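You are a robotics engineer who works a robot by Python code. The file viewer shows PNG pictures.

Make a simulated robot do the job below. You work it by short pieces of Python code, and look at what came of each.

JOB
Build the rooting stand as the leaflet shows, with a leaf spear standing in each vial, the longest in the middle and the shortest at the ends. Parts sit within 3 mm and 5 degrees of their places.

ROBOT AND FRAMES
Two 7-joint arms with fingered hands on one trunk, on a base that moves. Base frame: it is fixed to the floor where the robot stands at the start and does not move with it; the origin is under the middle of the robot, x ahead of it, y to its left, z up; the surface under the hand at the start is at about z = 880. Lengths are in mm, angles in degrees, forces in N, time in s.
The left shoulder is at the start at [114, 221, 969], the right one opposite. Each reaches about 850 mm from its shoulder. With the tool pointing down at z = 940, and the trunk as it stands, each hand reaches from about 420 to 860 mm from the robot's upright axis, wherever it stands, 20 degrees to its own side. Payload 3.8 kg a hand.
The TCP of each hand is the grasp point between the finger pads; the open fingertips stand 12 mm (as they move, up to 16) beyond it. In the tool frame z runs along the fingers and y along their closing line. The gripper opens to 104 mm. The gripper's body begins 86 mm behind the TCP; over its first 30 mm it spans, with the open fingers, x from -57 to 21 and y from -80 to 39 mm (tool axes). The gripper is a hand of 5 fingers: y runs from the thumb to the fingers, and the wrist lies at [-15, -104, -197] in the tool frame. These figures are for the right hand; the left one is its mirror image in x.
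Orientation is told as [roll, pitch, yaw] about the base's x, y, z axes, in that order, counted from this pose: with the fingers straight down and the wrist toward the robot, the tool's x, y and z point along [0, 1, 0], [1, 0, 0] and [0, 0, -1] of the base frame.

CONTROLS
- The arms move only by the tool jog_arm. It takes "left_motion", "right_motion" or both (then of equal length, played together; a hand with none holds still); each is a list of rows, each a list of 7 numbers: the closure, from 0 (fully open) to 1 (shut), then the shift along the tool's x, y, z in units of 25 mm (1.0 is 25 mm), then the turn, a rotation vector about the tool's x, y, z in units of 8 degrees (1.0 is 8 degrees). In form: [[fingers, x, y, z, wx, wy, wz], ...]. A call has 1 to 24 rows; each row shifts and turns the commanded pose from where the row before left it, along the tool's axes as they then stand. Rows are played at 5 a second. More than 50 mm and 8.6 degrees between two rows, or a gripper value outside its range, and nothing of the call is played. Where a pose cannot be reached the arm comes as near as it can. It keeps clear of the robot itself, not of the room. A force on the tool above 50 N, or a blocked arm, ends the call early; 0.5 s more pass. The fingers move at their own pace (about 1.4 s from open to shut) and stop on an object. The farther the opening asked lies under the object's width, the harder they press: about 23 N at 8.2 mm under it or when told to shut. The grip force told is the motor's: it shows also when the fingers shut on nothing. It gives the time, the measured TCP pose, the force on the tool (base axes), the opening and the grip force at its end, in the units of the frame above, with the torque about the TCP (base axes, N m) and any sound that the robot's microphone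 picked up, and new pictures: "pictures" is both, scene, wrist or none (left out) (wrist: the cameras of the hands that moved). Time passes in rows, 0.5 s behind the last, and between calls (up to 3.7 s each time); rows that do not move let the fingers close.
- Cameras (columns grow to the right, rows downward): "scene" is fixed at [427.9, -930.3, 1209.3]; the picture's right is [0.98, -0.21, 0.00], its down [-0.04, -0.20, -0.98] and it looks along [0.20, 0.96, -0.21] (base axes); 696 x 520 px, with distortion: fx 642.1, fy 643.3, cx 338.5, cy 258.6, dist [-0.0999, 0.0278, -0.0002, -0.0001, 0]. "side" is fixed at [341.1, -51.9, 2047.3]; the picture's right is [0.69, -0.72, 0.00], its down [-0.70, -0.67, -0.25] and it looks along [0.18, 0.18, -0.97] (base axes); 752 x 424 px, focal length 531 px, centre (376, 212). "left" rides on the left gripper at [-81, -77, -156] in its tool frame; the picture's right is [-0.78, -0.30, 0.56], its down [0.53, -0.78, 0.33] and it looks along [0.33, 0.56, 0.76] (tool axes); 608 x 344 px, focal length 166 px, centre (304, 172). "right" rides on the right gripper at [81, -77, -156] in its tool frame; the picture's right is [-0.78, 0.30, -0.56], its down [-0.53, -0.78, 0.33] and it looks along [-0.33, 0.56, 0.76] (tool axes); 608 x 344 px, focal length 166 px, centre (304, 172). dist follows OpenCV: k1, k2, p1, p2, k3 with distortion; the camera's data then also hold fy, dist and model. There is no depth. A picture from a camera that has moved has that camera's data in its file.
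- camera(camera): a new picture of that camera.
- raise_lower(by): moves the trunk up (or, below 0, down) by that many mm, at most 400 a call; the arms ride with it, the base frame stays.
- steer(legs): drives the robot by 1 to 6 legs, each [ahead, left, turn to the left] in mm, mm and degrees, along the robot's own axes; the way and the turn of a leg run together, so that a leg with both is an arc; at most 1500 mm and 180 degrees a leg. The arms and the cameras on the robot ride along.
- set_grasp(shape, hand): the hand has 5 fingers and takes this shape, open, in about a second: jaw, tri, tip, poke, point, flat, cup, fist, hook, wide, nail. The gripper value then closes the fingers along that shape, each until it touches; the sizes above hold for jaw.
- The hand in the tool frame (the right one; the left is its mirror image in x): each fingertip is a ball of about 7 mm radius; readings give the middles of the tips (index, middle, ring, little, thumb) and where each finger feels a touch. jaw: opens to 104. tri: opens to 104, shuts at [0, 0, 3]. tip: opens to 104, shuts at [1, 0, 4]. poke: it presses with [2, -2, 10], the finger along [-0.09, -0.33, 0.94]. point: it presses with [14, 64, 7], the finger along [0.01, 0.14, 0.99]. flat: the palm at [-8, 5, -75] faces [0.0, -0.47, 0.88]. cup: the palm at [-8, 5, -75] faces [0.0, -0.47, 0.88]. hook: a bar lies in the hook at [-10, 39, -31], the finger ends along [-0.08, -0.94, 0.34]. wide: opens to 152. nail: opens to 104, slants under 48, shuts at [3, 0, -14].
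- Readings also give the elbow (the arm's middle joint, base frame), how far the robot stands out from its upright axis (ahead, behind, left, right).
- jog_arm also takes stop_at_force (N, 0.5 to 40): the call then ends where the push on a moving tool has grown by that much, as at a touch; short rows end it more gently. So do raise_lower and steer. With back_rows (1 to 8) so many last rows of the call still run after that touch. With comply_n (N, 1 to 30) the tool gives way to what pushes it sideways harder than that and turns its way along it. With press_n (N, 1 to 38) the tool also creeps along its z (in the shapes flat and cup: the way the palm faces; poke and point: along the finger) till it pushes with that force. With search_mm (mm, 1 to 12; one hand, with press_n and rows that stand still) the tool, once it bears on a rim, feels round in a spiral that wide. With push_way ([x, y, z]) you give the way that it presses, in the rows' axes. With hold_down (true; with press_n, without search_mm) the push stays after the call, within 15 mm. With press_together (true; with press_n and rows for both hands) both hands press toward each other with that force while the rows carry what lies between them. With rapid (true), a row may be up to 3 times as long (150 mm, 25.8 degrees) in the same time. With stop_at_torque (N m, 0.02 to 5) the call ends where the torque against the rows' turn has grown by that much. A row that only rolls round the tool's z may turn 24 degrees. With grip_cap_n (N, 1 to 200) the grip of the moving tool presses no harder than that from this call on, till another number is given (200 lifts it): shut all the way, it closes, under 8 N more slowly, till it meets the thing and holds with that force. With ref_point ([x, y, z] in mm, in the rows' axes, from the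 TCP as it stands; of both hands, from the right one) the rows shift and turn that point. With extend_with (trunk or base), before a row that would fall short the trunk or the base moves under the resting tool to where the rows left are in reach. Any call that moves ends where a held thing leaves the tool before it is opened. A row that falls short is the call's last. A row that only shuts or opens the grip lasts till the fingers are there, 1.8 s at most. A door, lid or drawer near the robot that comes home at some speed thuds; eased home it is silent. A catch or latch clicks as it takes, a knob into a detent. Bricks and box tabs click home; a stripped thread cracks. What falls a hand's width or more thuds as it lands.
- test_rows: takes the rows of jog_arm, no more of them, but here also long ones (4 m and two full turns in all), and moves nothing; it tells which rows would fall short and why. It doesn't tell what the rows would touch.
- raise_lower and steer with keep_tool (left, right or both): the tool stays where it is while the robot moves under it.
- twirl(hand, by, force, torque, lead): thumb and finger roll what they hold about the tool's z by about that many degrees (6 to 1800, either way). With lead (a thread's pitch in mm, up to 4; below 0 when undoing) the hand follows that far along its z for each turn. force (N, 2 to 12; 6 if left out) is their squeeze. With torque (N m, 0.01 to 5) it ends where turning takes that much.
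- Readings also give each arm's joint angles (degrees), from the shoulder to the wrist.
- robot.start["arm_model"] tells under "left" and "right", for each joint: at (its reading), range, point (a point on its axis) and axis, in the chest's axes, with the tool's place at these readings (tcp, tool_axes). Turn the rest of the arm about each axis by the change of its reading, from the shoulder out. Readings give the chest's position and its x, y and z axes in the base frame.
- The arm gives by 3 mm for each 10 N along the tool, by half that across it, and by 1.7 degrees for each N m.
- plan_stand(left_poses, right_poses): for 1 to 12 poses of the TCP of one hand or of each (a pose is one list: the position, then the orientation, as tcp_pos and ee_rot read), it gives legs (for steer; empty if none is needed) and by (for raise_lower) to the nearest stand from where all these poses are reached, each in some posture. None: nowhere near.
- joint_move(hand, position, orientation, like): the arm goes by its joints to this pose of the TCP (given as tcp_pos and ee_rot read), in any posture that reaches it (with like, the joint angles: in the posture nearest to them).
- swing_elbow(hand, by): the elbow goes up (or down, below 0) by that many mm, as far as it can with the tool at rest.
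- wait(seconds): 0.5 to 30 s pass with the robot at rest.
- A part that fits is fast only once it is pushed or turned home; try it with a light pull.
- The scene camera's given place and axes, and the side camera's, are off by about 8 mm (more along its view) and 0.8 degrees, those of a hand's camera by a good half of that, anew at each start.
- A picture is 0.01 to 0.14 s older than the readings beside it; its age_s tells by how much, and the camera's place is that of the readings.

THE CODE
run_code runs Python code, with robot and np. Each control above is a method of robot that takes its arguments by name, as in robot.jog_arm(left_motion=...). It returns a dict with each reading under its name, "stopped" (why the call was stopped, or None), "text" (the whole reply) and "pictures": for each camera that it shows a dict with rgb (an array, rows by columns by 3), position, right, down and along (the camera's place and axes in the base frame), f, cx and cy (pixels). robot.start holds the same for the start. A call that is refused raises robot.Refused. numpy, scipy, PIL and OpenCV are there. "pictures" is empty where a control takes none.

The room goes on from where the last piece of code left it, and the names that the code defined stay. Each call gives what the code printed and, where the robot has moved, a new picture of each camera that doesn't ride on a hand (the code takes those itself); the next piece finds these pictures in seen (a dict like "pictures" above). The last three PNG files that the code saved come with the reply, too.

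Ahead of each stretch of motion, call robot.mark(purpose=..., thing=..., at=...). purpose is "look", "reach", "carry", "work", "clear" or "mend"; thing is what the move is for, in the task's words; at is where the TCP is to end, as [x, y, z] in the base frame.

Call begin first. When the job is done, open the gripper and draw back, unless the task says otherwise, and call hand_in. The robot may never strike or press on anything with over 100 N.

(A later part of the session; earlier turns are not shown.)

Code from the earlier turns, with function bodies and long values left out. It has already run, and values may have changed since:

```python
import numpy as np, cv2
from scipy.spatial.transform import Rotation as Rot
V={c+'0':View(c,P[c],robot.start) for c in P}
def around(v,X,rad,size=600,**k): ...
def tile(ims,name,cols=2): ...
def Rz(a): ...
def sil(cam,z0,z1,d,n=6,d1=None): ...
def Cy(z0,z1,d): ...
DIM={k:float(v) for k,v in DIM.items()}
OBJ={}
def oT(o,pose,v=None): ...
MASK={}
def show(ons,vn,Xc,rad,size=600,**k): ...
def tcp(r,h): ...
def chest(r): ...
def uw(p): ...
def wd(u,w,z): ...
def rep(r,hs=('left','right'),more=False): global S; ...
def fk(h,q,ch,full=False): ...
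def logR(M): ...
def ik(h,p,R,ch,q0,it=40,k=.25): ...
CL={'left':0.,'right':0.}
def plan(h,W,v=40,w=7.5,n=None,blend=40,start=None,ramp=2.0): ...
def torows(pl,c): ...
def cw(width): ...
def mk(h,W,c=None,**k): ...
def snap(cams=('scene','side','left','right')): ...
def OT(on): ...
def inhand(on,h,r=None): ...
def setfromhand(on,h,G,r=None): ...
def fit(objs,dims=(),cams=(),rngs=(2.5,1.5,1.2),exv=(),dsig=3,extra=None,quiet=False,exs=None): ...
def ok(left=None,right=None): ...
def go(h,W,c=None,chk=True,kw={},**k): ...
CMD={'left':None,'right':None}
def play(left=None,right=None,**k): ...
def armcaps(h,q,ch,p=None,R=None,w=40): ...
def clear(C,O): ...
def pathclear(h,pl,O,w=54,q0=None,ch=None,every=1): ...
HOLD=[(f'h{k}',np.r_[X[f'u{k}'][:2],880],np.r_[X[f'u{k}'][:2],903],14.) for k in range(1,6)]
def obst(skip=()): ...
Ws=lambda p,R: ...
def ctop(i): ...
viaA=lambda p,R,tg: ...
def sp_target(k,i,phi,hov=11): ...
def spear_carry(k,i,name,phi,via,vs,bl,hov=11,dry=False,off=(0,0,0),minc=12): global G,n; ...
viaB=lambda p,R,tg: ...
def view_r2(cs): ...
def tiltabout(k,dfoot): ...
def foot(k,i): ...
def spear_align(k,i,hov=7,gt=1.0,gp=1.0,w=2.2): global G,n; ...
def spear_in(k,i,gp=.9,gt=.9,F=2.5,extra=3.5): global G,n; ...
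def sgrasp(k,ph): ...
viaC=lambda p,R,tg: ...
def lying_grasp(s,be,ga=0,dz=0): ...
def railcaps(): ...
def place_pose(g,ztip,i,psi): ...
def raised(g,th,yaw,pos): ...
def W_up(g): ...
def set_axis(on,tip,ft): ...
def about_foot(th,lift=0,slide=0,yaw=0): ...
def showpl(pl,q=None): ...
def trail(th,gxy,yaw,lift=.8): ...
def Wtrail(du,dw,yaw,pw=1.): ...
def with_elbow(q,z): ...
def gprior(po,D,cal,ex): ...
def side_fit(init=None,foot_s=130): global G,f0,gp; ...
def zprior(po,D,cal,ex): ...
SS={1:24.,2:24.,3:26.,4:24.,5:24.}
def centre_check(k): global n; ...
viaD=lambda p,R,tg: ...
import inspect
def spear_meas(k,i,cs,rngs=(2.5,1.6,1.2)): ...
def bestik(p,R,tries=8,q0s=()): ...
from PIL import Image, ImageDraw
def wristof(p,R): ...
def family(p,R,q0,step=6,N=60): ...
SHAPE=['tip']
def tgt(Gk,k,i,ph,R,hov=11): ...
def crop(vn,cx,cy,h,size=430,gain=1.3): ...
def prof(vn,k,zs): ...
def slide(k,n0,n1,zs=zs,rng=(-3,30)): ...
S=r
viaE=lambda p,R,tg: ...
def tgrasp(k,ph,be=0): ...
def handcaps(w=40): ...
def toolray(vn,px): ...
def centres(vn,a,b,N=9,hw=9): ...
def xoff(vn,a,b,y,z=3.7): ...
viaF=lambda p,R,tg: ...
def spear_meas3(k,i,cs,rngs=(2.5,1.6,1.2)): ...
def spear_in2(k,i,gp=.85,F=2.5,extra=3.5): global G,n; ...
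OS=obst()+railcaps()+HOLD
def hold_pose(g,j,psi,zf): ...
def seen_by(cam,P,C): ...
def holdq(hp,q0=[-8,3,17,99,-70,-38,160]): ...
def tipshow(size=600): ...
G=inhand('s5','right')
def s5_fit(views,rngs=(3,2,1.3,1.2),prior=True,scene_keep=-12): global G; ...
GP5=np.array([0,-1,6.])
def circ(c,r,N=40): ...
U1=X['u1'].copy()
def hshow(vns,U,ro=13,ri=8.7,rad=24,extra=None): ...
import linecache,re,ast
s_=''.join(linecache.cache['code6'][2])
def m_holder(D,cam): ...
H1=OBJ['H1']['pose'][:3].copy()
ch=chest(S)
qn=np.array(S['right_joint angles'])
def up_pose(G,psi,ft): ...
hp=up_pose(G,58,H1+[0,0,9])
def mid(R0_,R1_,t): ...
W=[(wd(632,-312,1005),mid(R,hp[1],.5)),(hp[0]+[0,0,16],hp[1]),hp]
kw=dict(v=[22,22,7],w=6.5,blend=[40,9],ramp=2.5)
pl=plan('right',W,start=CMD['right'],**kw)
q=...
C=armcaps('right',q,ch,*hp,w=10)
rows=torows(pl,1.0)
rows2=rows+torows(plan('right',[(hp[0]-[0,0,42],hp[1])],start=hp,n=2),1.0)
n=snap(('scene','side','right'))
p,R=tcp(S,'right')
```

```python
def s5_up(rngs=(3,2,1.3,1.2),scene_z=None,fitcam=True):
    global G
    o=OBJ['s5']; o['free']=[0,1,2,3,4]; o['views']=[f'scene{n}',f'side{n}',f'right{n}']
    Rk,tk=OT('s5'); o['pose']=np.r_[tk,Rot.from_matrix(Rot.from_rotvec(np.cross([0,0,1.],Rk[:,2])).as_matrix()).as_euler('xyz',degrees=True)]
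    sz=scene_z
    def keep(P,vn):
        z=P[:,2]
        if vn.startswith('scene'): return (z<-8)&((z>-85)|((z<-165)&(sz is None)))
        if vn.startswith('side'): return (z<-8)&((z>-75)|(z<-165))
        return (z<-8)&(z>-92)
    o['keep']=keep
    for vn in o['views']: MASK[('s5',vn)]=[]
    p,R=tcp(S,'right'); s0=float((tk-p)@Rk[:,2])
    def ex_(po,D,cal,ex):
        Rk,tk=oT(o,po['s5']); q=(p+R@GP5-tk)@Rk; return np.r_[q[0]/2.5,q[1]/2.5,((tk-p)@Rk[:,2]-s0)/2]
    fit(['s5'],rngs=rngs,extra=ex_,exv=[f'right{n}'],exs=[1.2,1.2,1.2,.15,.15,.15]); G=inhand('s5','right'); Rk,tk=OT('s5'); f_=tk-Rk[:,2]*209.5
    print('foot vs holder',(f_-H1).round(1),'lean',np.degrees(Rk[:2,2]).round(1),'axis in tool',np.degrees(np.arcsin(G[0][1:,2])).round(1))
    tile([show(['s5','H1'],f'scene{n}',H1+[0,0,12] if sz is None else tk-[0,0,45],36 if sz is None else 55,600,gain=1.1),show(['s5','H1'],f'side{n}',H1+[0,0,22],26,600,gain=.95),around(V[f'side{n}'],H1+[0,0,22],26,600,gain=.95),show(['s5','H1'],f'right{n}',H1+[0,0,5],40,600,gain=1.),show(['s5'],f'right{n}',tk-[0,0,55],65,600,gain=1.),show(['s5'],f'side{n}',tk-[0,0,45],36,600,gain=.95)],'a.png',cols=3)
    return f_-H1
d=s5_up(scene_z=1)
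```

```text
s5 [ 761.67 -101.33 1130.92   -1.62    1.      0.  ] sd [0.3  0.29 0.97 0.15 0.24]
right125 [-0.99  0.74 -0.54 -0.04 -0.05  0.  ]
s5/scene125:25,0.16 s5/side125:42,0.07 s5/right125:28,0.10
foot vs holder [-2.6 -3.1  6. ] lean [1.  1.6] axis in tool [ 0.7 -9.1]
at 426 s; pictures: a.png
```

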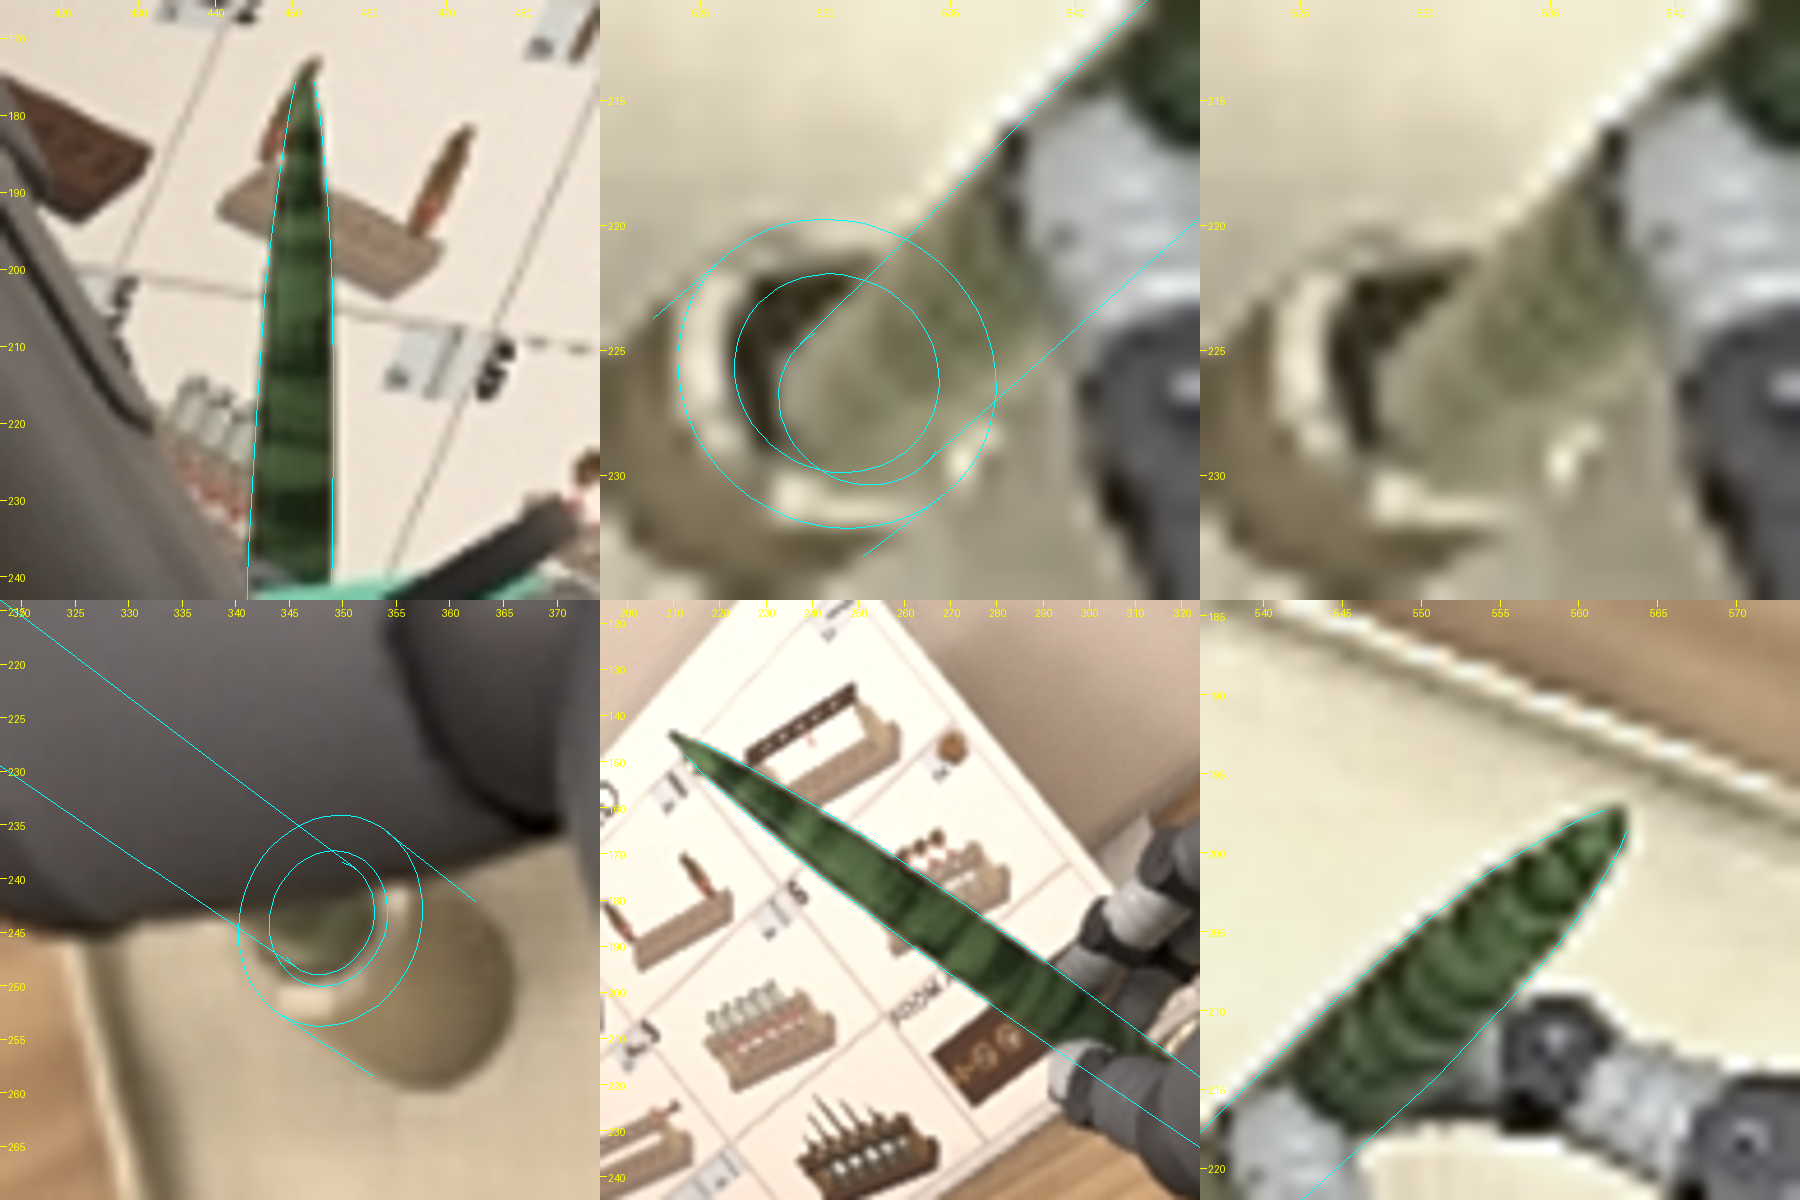

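```python
p,R=CMD['right']
r=go('right',[(p+[2.9,3.0,-2],R)],v=3,start=CMD['right'],ramp=1,kw=dict(more=True))
n=snap(('scene','side','right')); setfromhand('s5','right',G); d=s5_up(rngs=(2,1.4,1.2),scene_z=1)
```

```text
t 427.5 stopped: None
  right [763.7, -109.3, 1017.3] [79.1, 0.0, -11.0] F [0.2, 0.0, -0.6] T [-0.02, 0.0, -0.02] w 5.3 g 6.5 q [-18, 23, 12, 105, -51, -39, 163]
   tips [[8.6, 8.9, 3.7], [-9.2, 8.7, 4.3], [-25.4, -3.9, -64.7], [-37.0, -5.4, -71.7], [0.2, -11.6, 2.4]]
  > right_touch: [[8.0, 3.8, 6.2], [-8.5, 3.5, 5.2], -, -, [-0.1, -7.8, 4.1]]
  > right joints allow a turn about the tool's z of: [170.0, -20.0]
snap 126
s5 [ 764.34  -98.73 1128.36   -1.54    0.82   -0.01] sd [0.28 0.29 0.95 0.16 0.22]
right126 [-0.99  1.32 -0.36 -0.05 -0.05 -0.04]
s5/scene126:26,0.17 s5/side126:43,0.08 s5/right126:28,0.17
foot vs holder [ 0.7 -0.2  3.4] lean [0.8 1.5] axis in tool [ 0.5 -9.2]
at 427 s; pictures: scene, side, a.png
```

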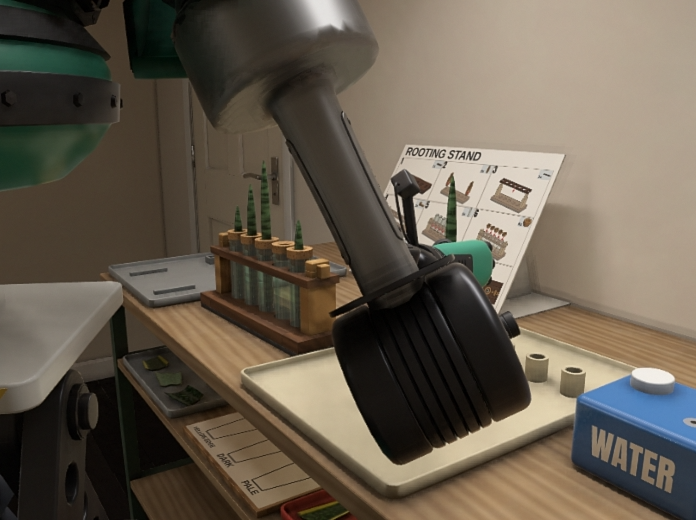

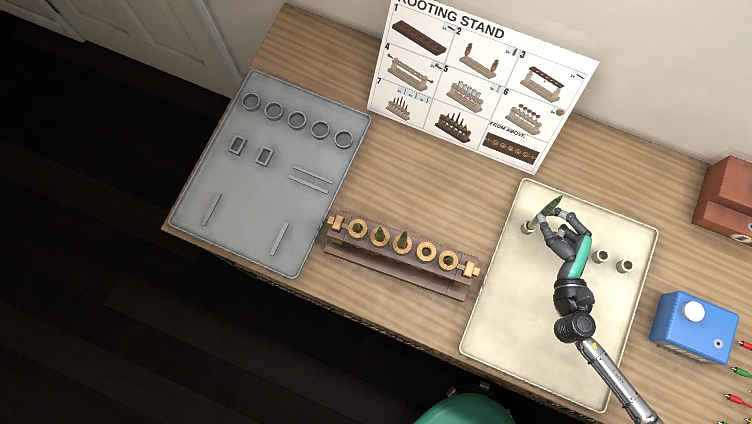

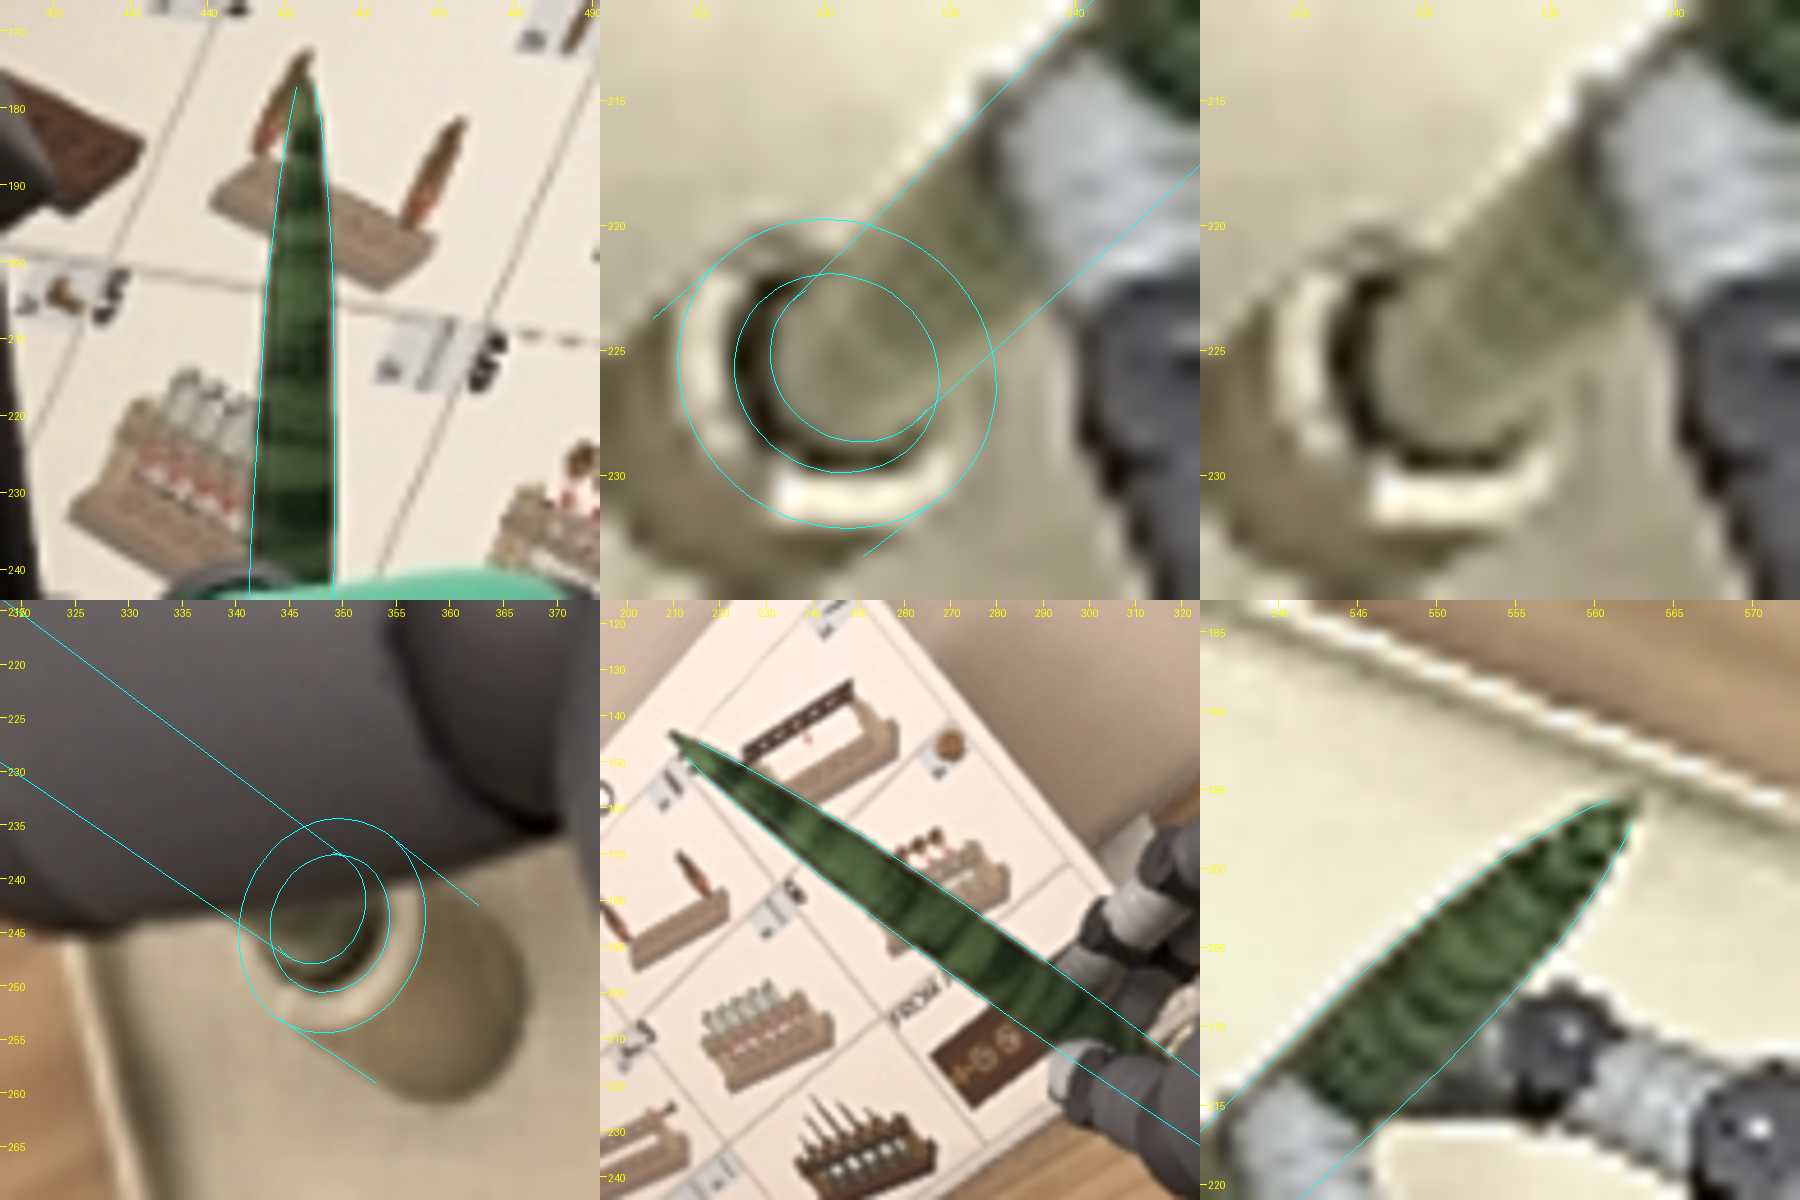

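```python
p,R=CMD['right']
r=go('right',[(p+[-.4,-.1,-10],R),(p+[-1.4,-1.6,-27],R),(p+[-1.6,-1.9,-35],R)],v=[3,5,3],blend=2,start=CMD['right'],ramp=1,kw=dict(stop_at_force=2.5,more=True))
n=snap(('scene','side','right')); setfromhand('s5','right',G); d=s5_up(rngs=(2,1.4,1.2),scene_z=1)
```

```text
t 430.3 stopped: stopped in row 11 (right hand): the force on the tool changed by as much as was asked; the commanded pose now lies on the row's line, as far along as the tool got
  right [762.9, -111.3, 983.9] [79.1, 0.0, -11.0] F [0.7, 0.2, 0.6] T [-0.01, 0.03, 0.03] w 6.1 g 6.5 q [-15, 12, 17, 100, -60, -29, 162]
   tips [[9.1, 8.6, 3.4], [-9.2, 8.7, 4.3], [-25.4, -3.9, -64.7], [-37.0, -5.4, -71.7], [0.2, -11.6, 2.4]]
  > right_touch: [[8.9, 3.9, 5.1], [-8.7, 3.8, 4.9], -, -, [-0.4, -6.8, 3.5]]
  > right joints allow a turn about the tool's z of: [180.0, -10.0]
  > stopped in row 11 (right hand): the force on the tool changed by as much as was asked; the commanded pose now lies on the row's line, as far along as the tool got
snap 127
s5 [ 760.61 -102.68 1096.24   -0.96   -0.46   -0.01] sd [0.29 0.32 0.97 0.18 0.26]
right127 [-0.64  1.4  -0.2  -0.05 -0.03 -0.04]
s5/scene127:26,0.10 s5/side127:44,0.29 s5/right127:28,0.08
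foot vs holder [  1.6  -2.  -28.8] lean [-0.5  1. ] axis in tool [ -0.6 -10. ]
at 430 s; pictures: scene, side, a.png
```

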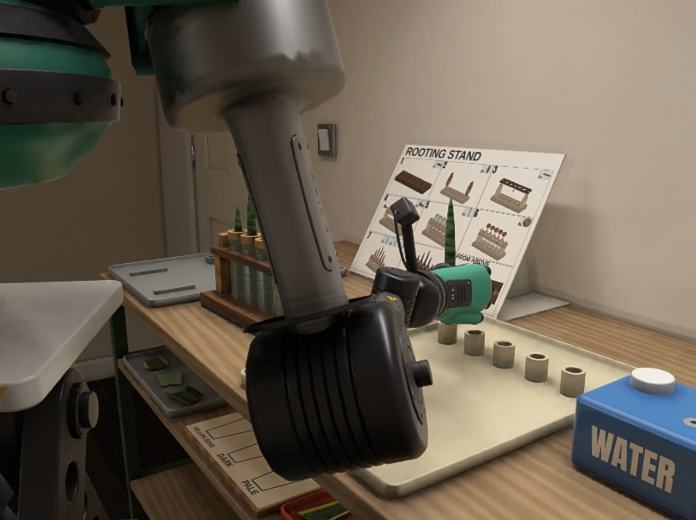

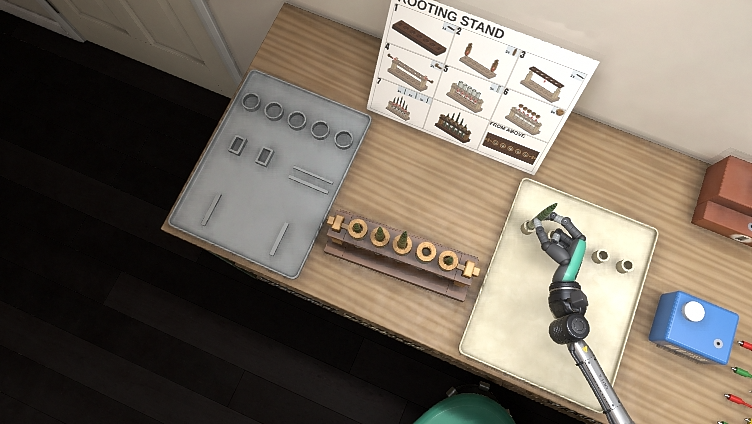

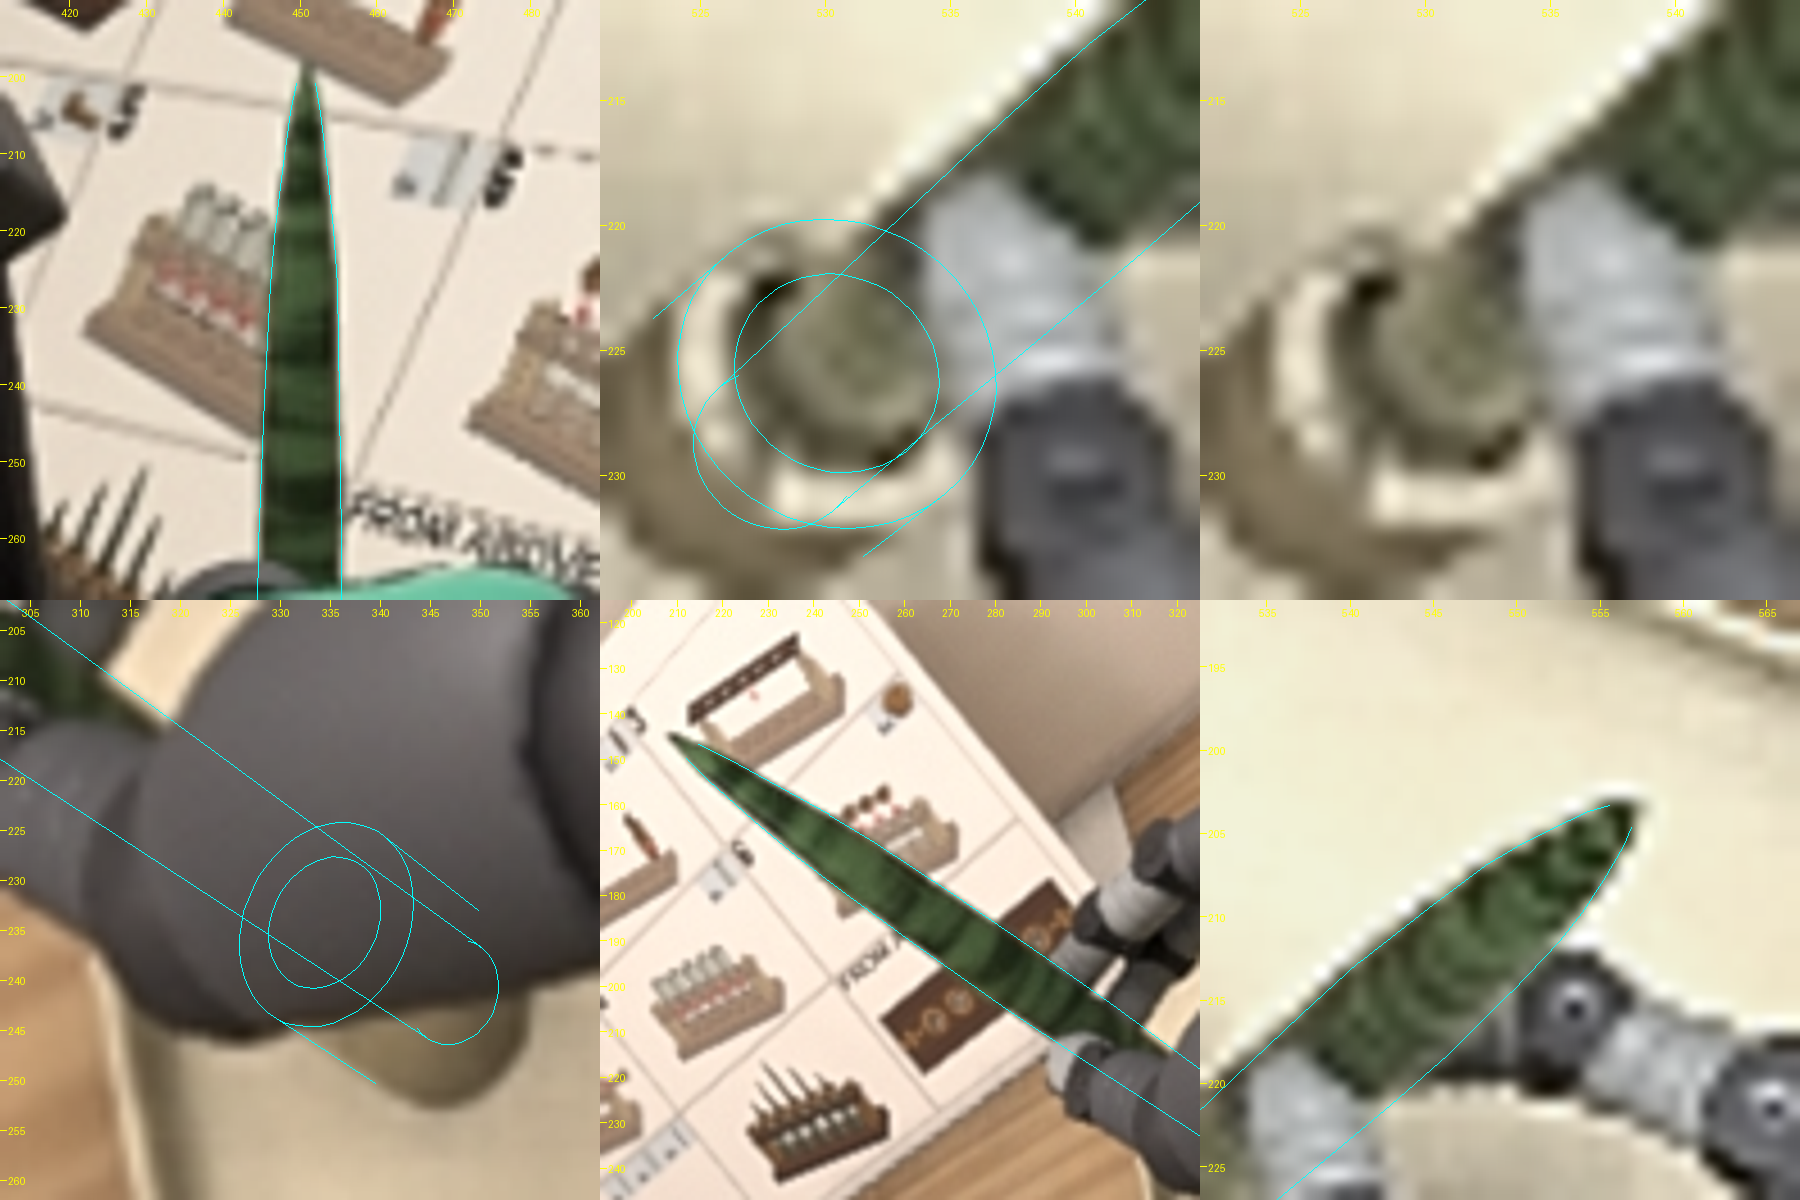

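```python
ch=chest(S); qn=np.array(S['right_joint angles']); p,R=tcp(S,'right')
Rk,tk=OT('s5'); set_axis('s5',tk,np.r_[H1[:2],886.7]); SS[5]=33.
SP5=[('t5',tk,tk-[0,0,35],4.5),('t5',tk-[0,0,35],np.r_[H1[:2],890],7.5)]; OS=obst()+railcaps()+HOLD+SP5
g6=tgrasp(5,26,18); xh=g6[1][:,0]*[1,1,0]; xh/=np.linalg.norm(xh); zh=R[:,2]*[1,1,0]; zh/=np.linalg.norm(zh)
b0=(p-zh*34+[0,0,8],R); pre6=(g6[0]-xh*40,g6[1]); dm=(xh+zh)/np.linalg.norm(xh+zh)
WR=[(np.r_[tk[:2]-dm[:2]*48,(b0[0][2]+pre6[0][2])/2],mid(R,g6[1],.5)),pre6]; kR=dict(v=25,w=7.5,blend=30,ramp=2)
plR=plan('right',WR,start=b0,**kR); SHAPE[0]='tri'; print(len(plR[0])); q=pathclear('right',plR,OS,w=42)
SHAPE[0]='tip'; print(np.round(q),clear(armcaps('right',q,ch,*pre6,w=104),OS))
q=pathclear('right',plan('right',[g6],start=pre6,v=8),OS,w=24,q0=q); C=armcaps('right',q,ch,*g6,w=24); print(np.round(q),np.round(uw(fk('right',q,ch,True)[2][3])),seen_by('scene',g6[0]-[0,0,20],C[-5:]))
G6=(g6[1].T@OT('s5')[0], g6[1].T@(tk-g6[0])); t6=tgt(G6,5,4,26,g6[1]); te=(t6[0]-[0,0,139],t6[1])
q=pathclear('right',plan('right',[(g6[0]+[0,0,45],g6[1]),(t6[0]+wd(62,-25,16),t6[1]),t6,te],start=g6,v=45),OS[:-2],w=26,q0=q); print(np.round(q))
pl=plan('right',[b0]+WR+[g6,(g6[0]+[0,0,45],g6[1]),t6,te],n=24,blend=10); ok(right=torows(pl,.7))
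```

```text
14
([756, -145, 992], np.float64(0.0), 12, 29.0, 'tip', 't5')
([757, -145, 994], np.float64(0.0), 16, 29.1, 'tip', 't5')
([760, -145, 999], np.float64(0.0), 23, 29.4, 'tip', 't5')
([763, -146, 1005], np.float64(0.0), 30, 30.2, 'tip', 't5')
([767, -147, 1012], np.float64(0.0), 31, 31.4, 'tip', 't5')
([770, -147, 1019], np.float64(0.0), 28, 31.5, 'tip', 't5')
([774, -146, 1026], np.float64(0.0), 22, 30.8, 'tip', 't5')
([777, -145, 1032], np.float64(0.0), 14, 30.0, 'tip', 't5')
([780, -143, 1039], np.float64(0.0), 7, 29.0, 'tip', 't5')
([783, -140, 1046], np.float64(0.0), 4, 28.0, 'tip', 't5')
([786, -137, 1053], np.float64(0.0), 5, 27.4, 'tip', 't5')
([789, -134, 1059], np.float64(0.0), 7, 27.3, 'tip', 't5')
([791, -132, 1064], np.float64(0.0), 10, 27.7, 'tip', 't5')
([792, -131, 1066], np.float64(0.0), 12, 27.9, 'tip', 't5')
[-54.  78.  47. 102.  65. -45.  53.] (np.float64(46.9), 'curl', 't5')
([792, -131, 1066], np.float64(0.0), 14, 22.6, 'tip', 't5')
([790, -130, 1066], np.float64(0.0), 16, 21.2, 'tip', 't5')
([787, -126, 1066], np.float64(0.0), 18, 17.1, 'tip', 't5')
([782, -122, 1066], np.float64(0.0), 20, 12.1, 'tip', 't5')
([777, -117, 1066], np.float64(0.0), 21, 7.9, 'tip', 't5')
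([772, -113, 1066], np.float64(0.0), 22, 5.1, 'tip', 't5')
([767, -108, 1066], np.float64(0.0), 24, 3.7, 'tip', 't5')
([763, -105, 1066], np.float64(0.0), 25, 2.4, 'tip', 't5')
([762, -104, 1066], np.float64(0.0), 26, 2.3, 'tip', 't5')
[-40.  82.  32. 103.  61. -45.  62.] [ 479. -783. 1295.] (np.float64(127.8), 'j6')
([762, -104, 1066], np.float64(0.0), 27, 137.9, 'tip', 'h1')
([762, -104, 1076], np.float64(0.0), 28, 148.2, 'tip', 'h1')
([758, -100, 1106], np.float64(0.0), 30, 176.8, 'tip', 'ten-1')
([733, -82, 1133], np.float64(0.0), 32, 170.7, 'tip', 'ten-1')
([705, -61, 1154], np.float64(0.0), 33, 151.7, 'tip', 'p5')
([677, -39, 1176], np.float64(0.0), 32, 140.1, 'tip', 'p5')
([648, -18, 1197], np.float64(0.0), 30, 139.2, 'tip', 'p5')
([618, 2, 1216], np.float64(0.0), 27, 116.4, 'tip', 'p3')
([579, 12, 1218], np.float64(0.0), 22, 91.4, 'tip', 'p3')
([547, 12, 1194], np.float64(0.0), 18, 55.1, 'tip', 'p3')
([543, 12, 1153], np.float64(0.0), 17, 27.0, 'tip', 'p3')
([543, 12, 1112], np.float64(0.0), 15, 22.3, 'tip', 'p3')
([543, 12, 1081], np.float64(0.0), 11, 21.6, 'tip', 'p3')
([543, 12, 1071], np.float64(0.0), 10, 21.6, 'tip', 'p3')
[-56. 133.  33. 104.  54. -43. 120.]
at 430 s; pictures: scene, side
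```

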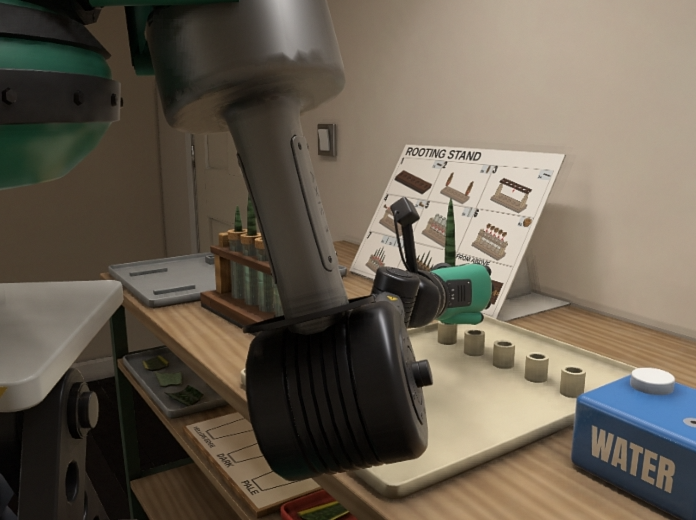

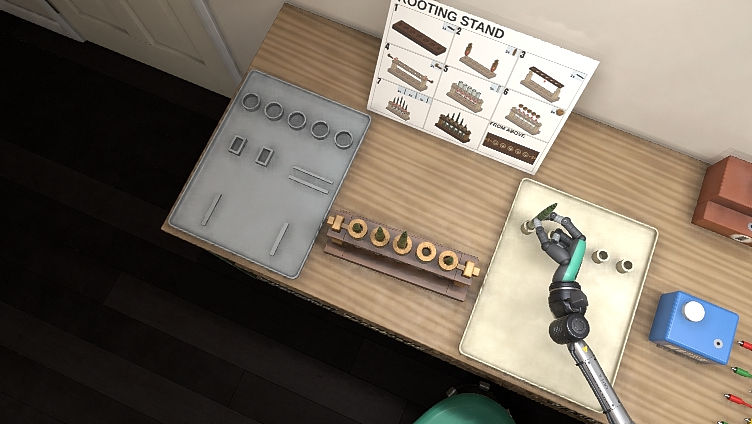

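```python
SHAPE[0]='tri'
robot.mark(purpose='clear',thing='medium leaf spear, now standing in a holder',at=b0[0].tolist())
r=play(right=[[cw(36),0,0,0,0,0,0]]+mk('right',[b0],c=cw(42),v=18,ramp=1)); assert not r['stopped']
robot.mark(purpose='mend',thing='medium leaf spear, gripped anew near its tip',at=g6[0].tolist())
r=go('right',WR,c=cw(50),start=CMD['right'],**kR); assert not r['stopped']
r=rep(robot.set_grasp(shape='tip',hand='right'),('right',),more=True); SHAPE[0]='tip'; CL['right']=0
n=snap(('scene','side','right')); print(uw(np.array(S['right_elbow'])))
tile([show(['s5'],f'{c}{n}',tk-[0,0,80],rad,600,gain=1.1) for c,rad in (('scene',130),('side',70),('right',90))],'a.png',cols=3)
```

```text
t 432.8 stopped: None
  right [756.3, -144.0, 993.2] [79.1, 0.0, -11.0] F [0.0, 0.2, 0.8] T [-0.01, 0.01, -0.02] w 39.8 g 0.0 q [-22, 10, 19, 106, -59, -28, 161]
  > right joints allow a turn about the tool's z of: [170.0, -10.0]
t 435.7 stopped: None
  right [791.6, -130.6, 1067.2] [18.4, -1.0, 46.7] F [-0.9, -0.1, -0.7] T [0.02, 0.0, 0.05] w 47.6 g 0.0 q [-63, 79, 54, 102, 66, -43, 54]
  > right joints allow a turn about the tool's z of: [130.0, -70.0]
t 436.6 stopped: None
  right [791.7, -130.9, 1066.9] [18.4, -1.1, 46.7] F [-0.5, -0.6, 0.1] T [-0.01, -0.01, -0.02] w 91.9 g 0.0 q [-63, 79, 54, 102, 66, -43, 55]
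   tips [[1.9, 56.9, 2.4], [-10.0, -2.8, -44.6], [-24.5, -7.1, -55.3], [-36.2, -7.6, -62.3], [0.3, -57.8, 1.4]]
snap 128
[ 467.98 -804.76 1297.5 ]
at 437 s; pictures: scene, side, a.png
```

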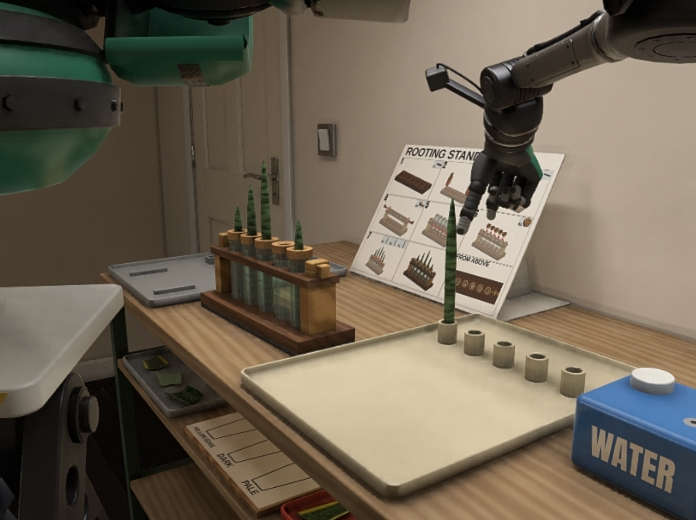

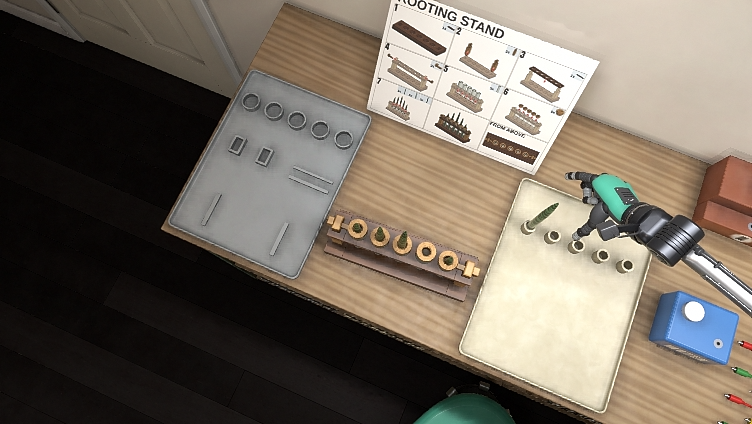

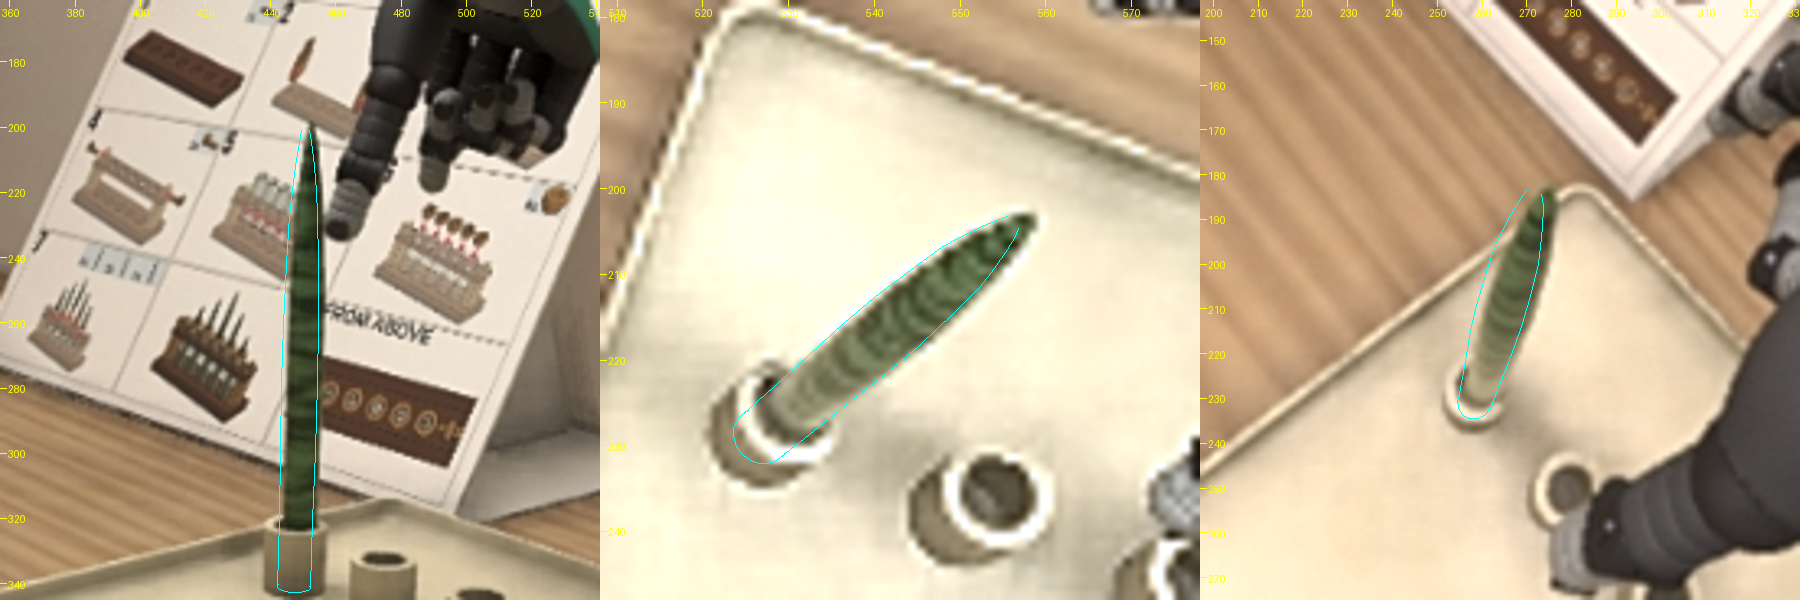

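```python
o=OBJ['s5']; o['views']=[f'{c}{n}' for c in('scene','side','right')]; o['free']=[0,1,3,4]; o['keep']=lambda P,vn:(P[:,2]<-8)&(P[:,2]>-170)
for vn in o['views']: MASK[('s5',vn)]=[]
o['pose'][:2]+=[1.6,-.8]
fit(['s5'],rngs=(2.5,1.5,1.2),exv=[f'right{n}'],exs=[1.5,1.5,1.5,.1,.1,.1]); Rk,tk=OT('s5'); print(tk,tk-Rk[:,2]*209.5)
g6=tgrasp(5,26,18)
r=go('right',[g6],c=cw(25),v=7,start=CMD['right'],ramp=2,kw=dict(more=True))
centre_check(5); print(tcp(S,'right')[0]-g6[0], uw(np.array(S['right_elbow'])))
```

```text
s5 [ 762.43 -104.66 1096.24    0.23   -0.04   -0.02] sd [0.26 0.31 0.2  0.16]
right128 [-0.4   0.34 -0.89 -0.01 -0.01  0.  ]
s5/scene128:54,0.08 s5/side128:54,0.07 s5/right128:51,0.18
[ 762.43 -104.66 1096.24] [ 762.57 -103.83  886.74]
t 441.2 stopped: None
  right [764.0, -104.3, 1066.0] [18.4, -1.1, 46.7] F [0.1, -0.5, 0.3] T [-0.02, 0.0, -0.02] w 24.7 g 0.1 q [-48, 83, 38, 103, 61, -44, 62]
   tips [[1.1, 14.7, 3.0], [-9.4, -3.4, -48.7], [-24.6, -6.4, -57.2], [-35.6, -8.2, -62.8], [-1.1, -16.7, 1.2]]
  > right joints allow a turn about the tool's z of: [120.0, -30.0]
snap 129
spear in tool [ 0.1 -1.3  2.9]
[-0.04  1.09 -0.04] [ 479.67 -786.86 1302.7 ]
at 441 s; pictures: scene, side, a.png
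```

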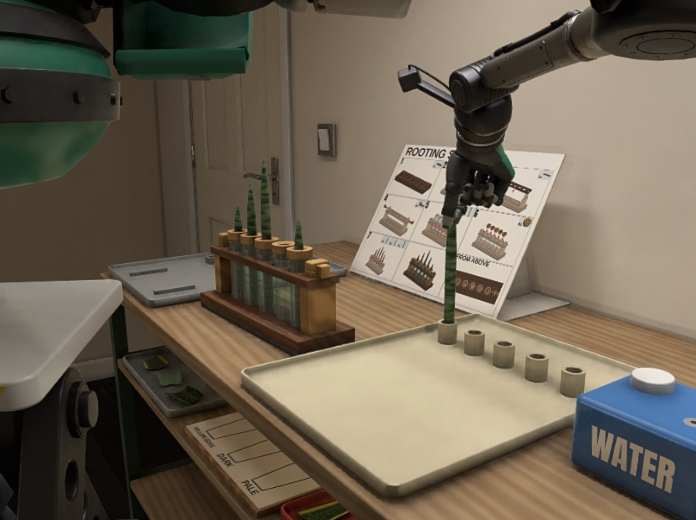

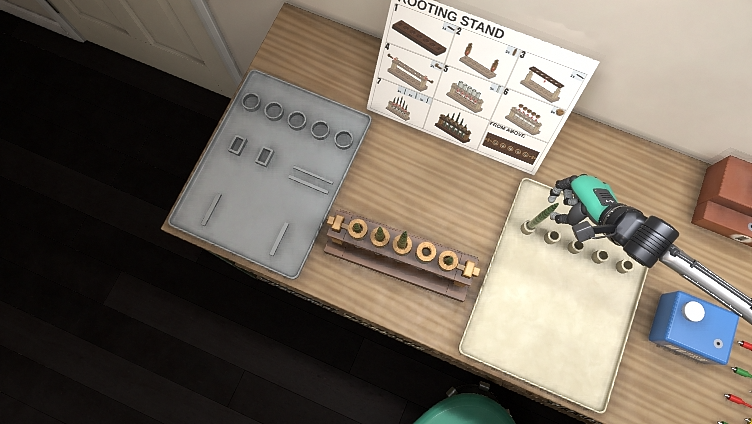

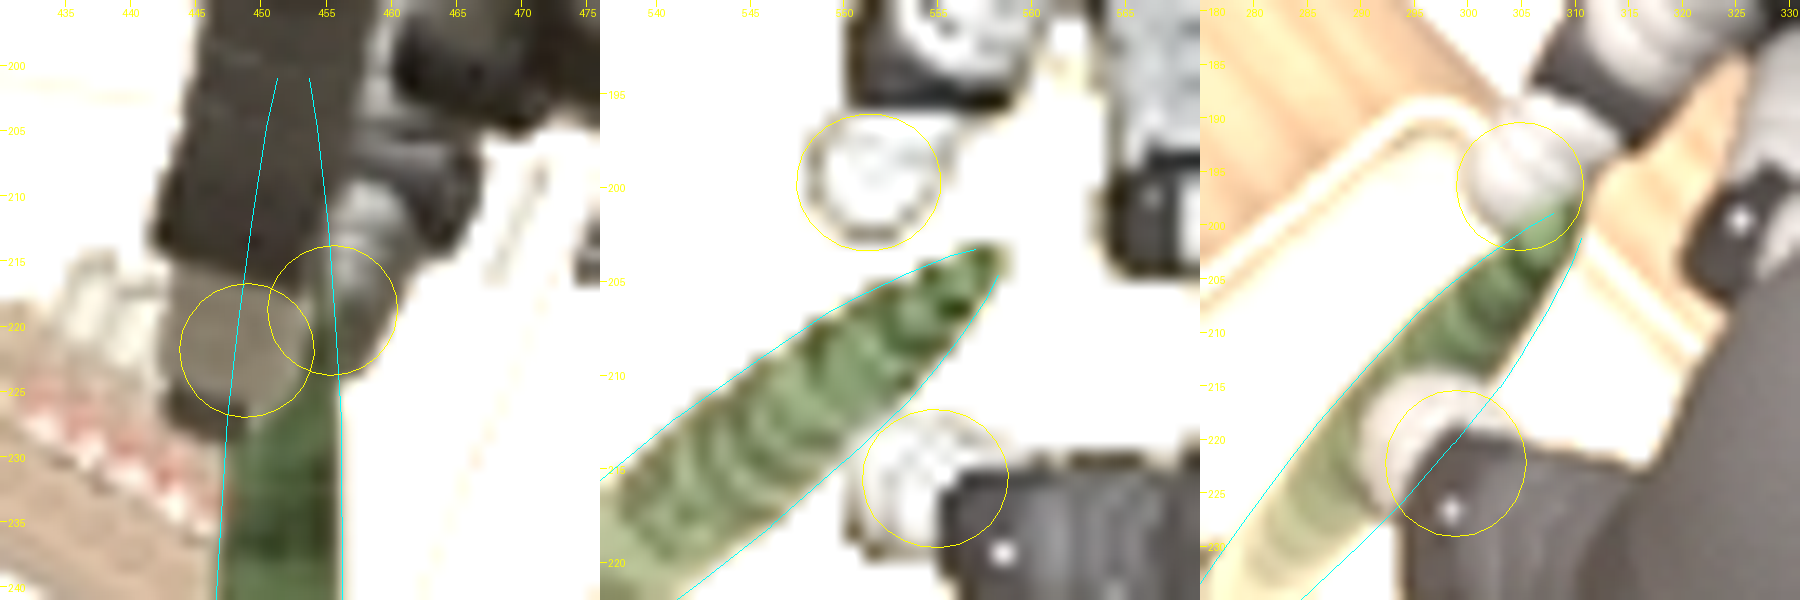

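```python
x_now=xoff(f'right{n}',(305.5,204),(299.5,211),-1.3); x_ref=xoff('right112',(305.5,202.5),(298,211),1.0)
W_=Image.new('RGB',(1400,700)); W_.paste(crop(f'right{n}',298,210,26,700,.8),(0,0)); W_.paste(crop('right112',298,210,26,700,.8),(700,0)); W_.save('a.png')
```

```text
right129 x 1.63 normal [-0.89 -0.36 -0.3 ] [np.float64(6.7), np.float64(7.3), np.float64(7.8), np.float64(8.3), np.float64(8.6), np.float64(9.0), np.float64(9.5), np.float64(9.8), np.float64(10.0)]
right112 x 1.42 normal [-0.89 -0.37 -0.29] [np.float64(6.8), np.float64(7.4), np.float64(7.8), np.float64(8.2), np.float64(8.5), np.float64(9.0), np.float64(9.4), np.float64(9.6), np.float64(9.7)]
at 441 s; pictures: a.png
```

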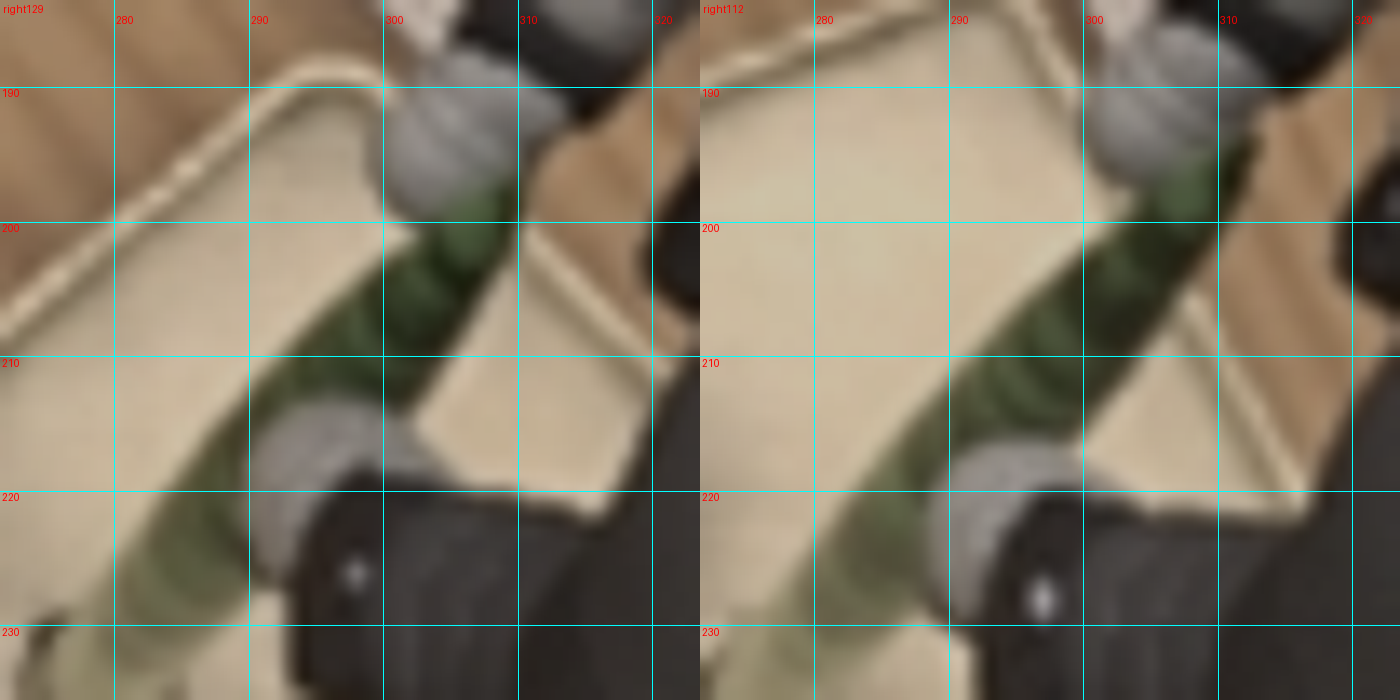

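```python
p,R=CMD['right']; n0_=n
r=play(right=[[1.0,0,0,0,0,0,0]],grip_cap_n=5,more=True)
G=inhand('s5','right')
if S['right_width']>0.3 and S['right_touch'][0] is not None:
    robot.mark(purpose='carry',thing='medium leaf spear for the fourth vial',at=te[0].tolist())
    r=go('right',[(p+[0,0,13],R)],v=6,start=CMD['right'],ramp=1,kw=dict(more=True))
n=snap(('scene','side','right')); setfromhand('s5','right',G)
print(slide(5,n0_,n,zs=np.arange(930,1030,.25)))
W_=Image.new('RGB',(1400,700)); W_.paste(crop(f'right{n}',296,212,28,700,1.0),(0,0)); W_.paste(crop(f'scene{n}',452,212,25,700,1.2),(700,0)); W_.save('a.png')
```

```text
t 443.0 stopped: None
  right [763.9, -104.3, 1066.5] [18.4, -1.1, 46.7] F [-0.3, 0.8, 1.2] T [0.0, 0.03, -0.03] w 0.3 g 4.2 q [-48, 83, 38, 103, 61, -44, 62]
   tips [[1.8, 7.7, 4.8], [-8.2, -3.7, -52.3], [-25.0, -7.5, -59.2], [-35.1, -8.1, -66.4], [0.1, -9.6, 3.0]]
  > left_mean force: [0.15, -0.04, -0.25]
  > right_mean force: [0.04, 0.17, 0.36]
  > right_touch: [[-1.4, 2.5, 4.5], -, -, -, [-1.0, -3.7, 2.9]]
  > right joints allow a turn about the tool's z of: [120.0, -30.0]
snap 130
(np.float64(0.9954055995190308), np.float64(0.25))
at 443 s; pictures: scene, side, a.png
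```

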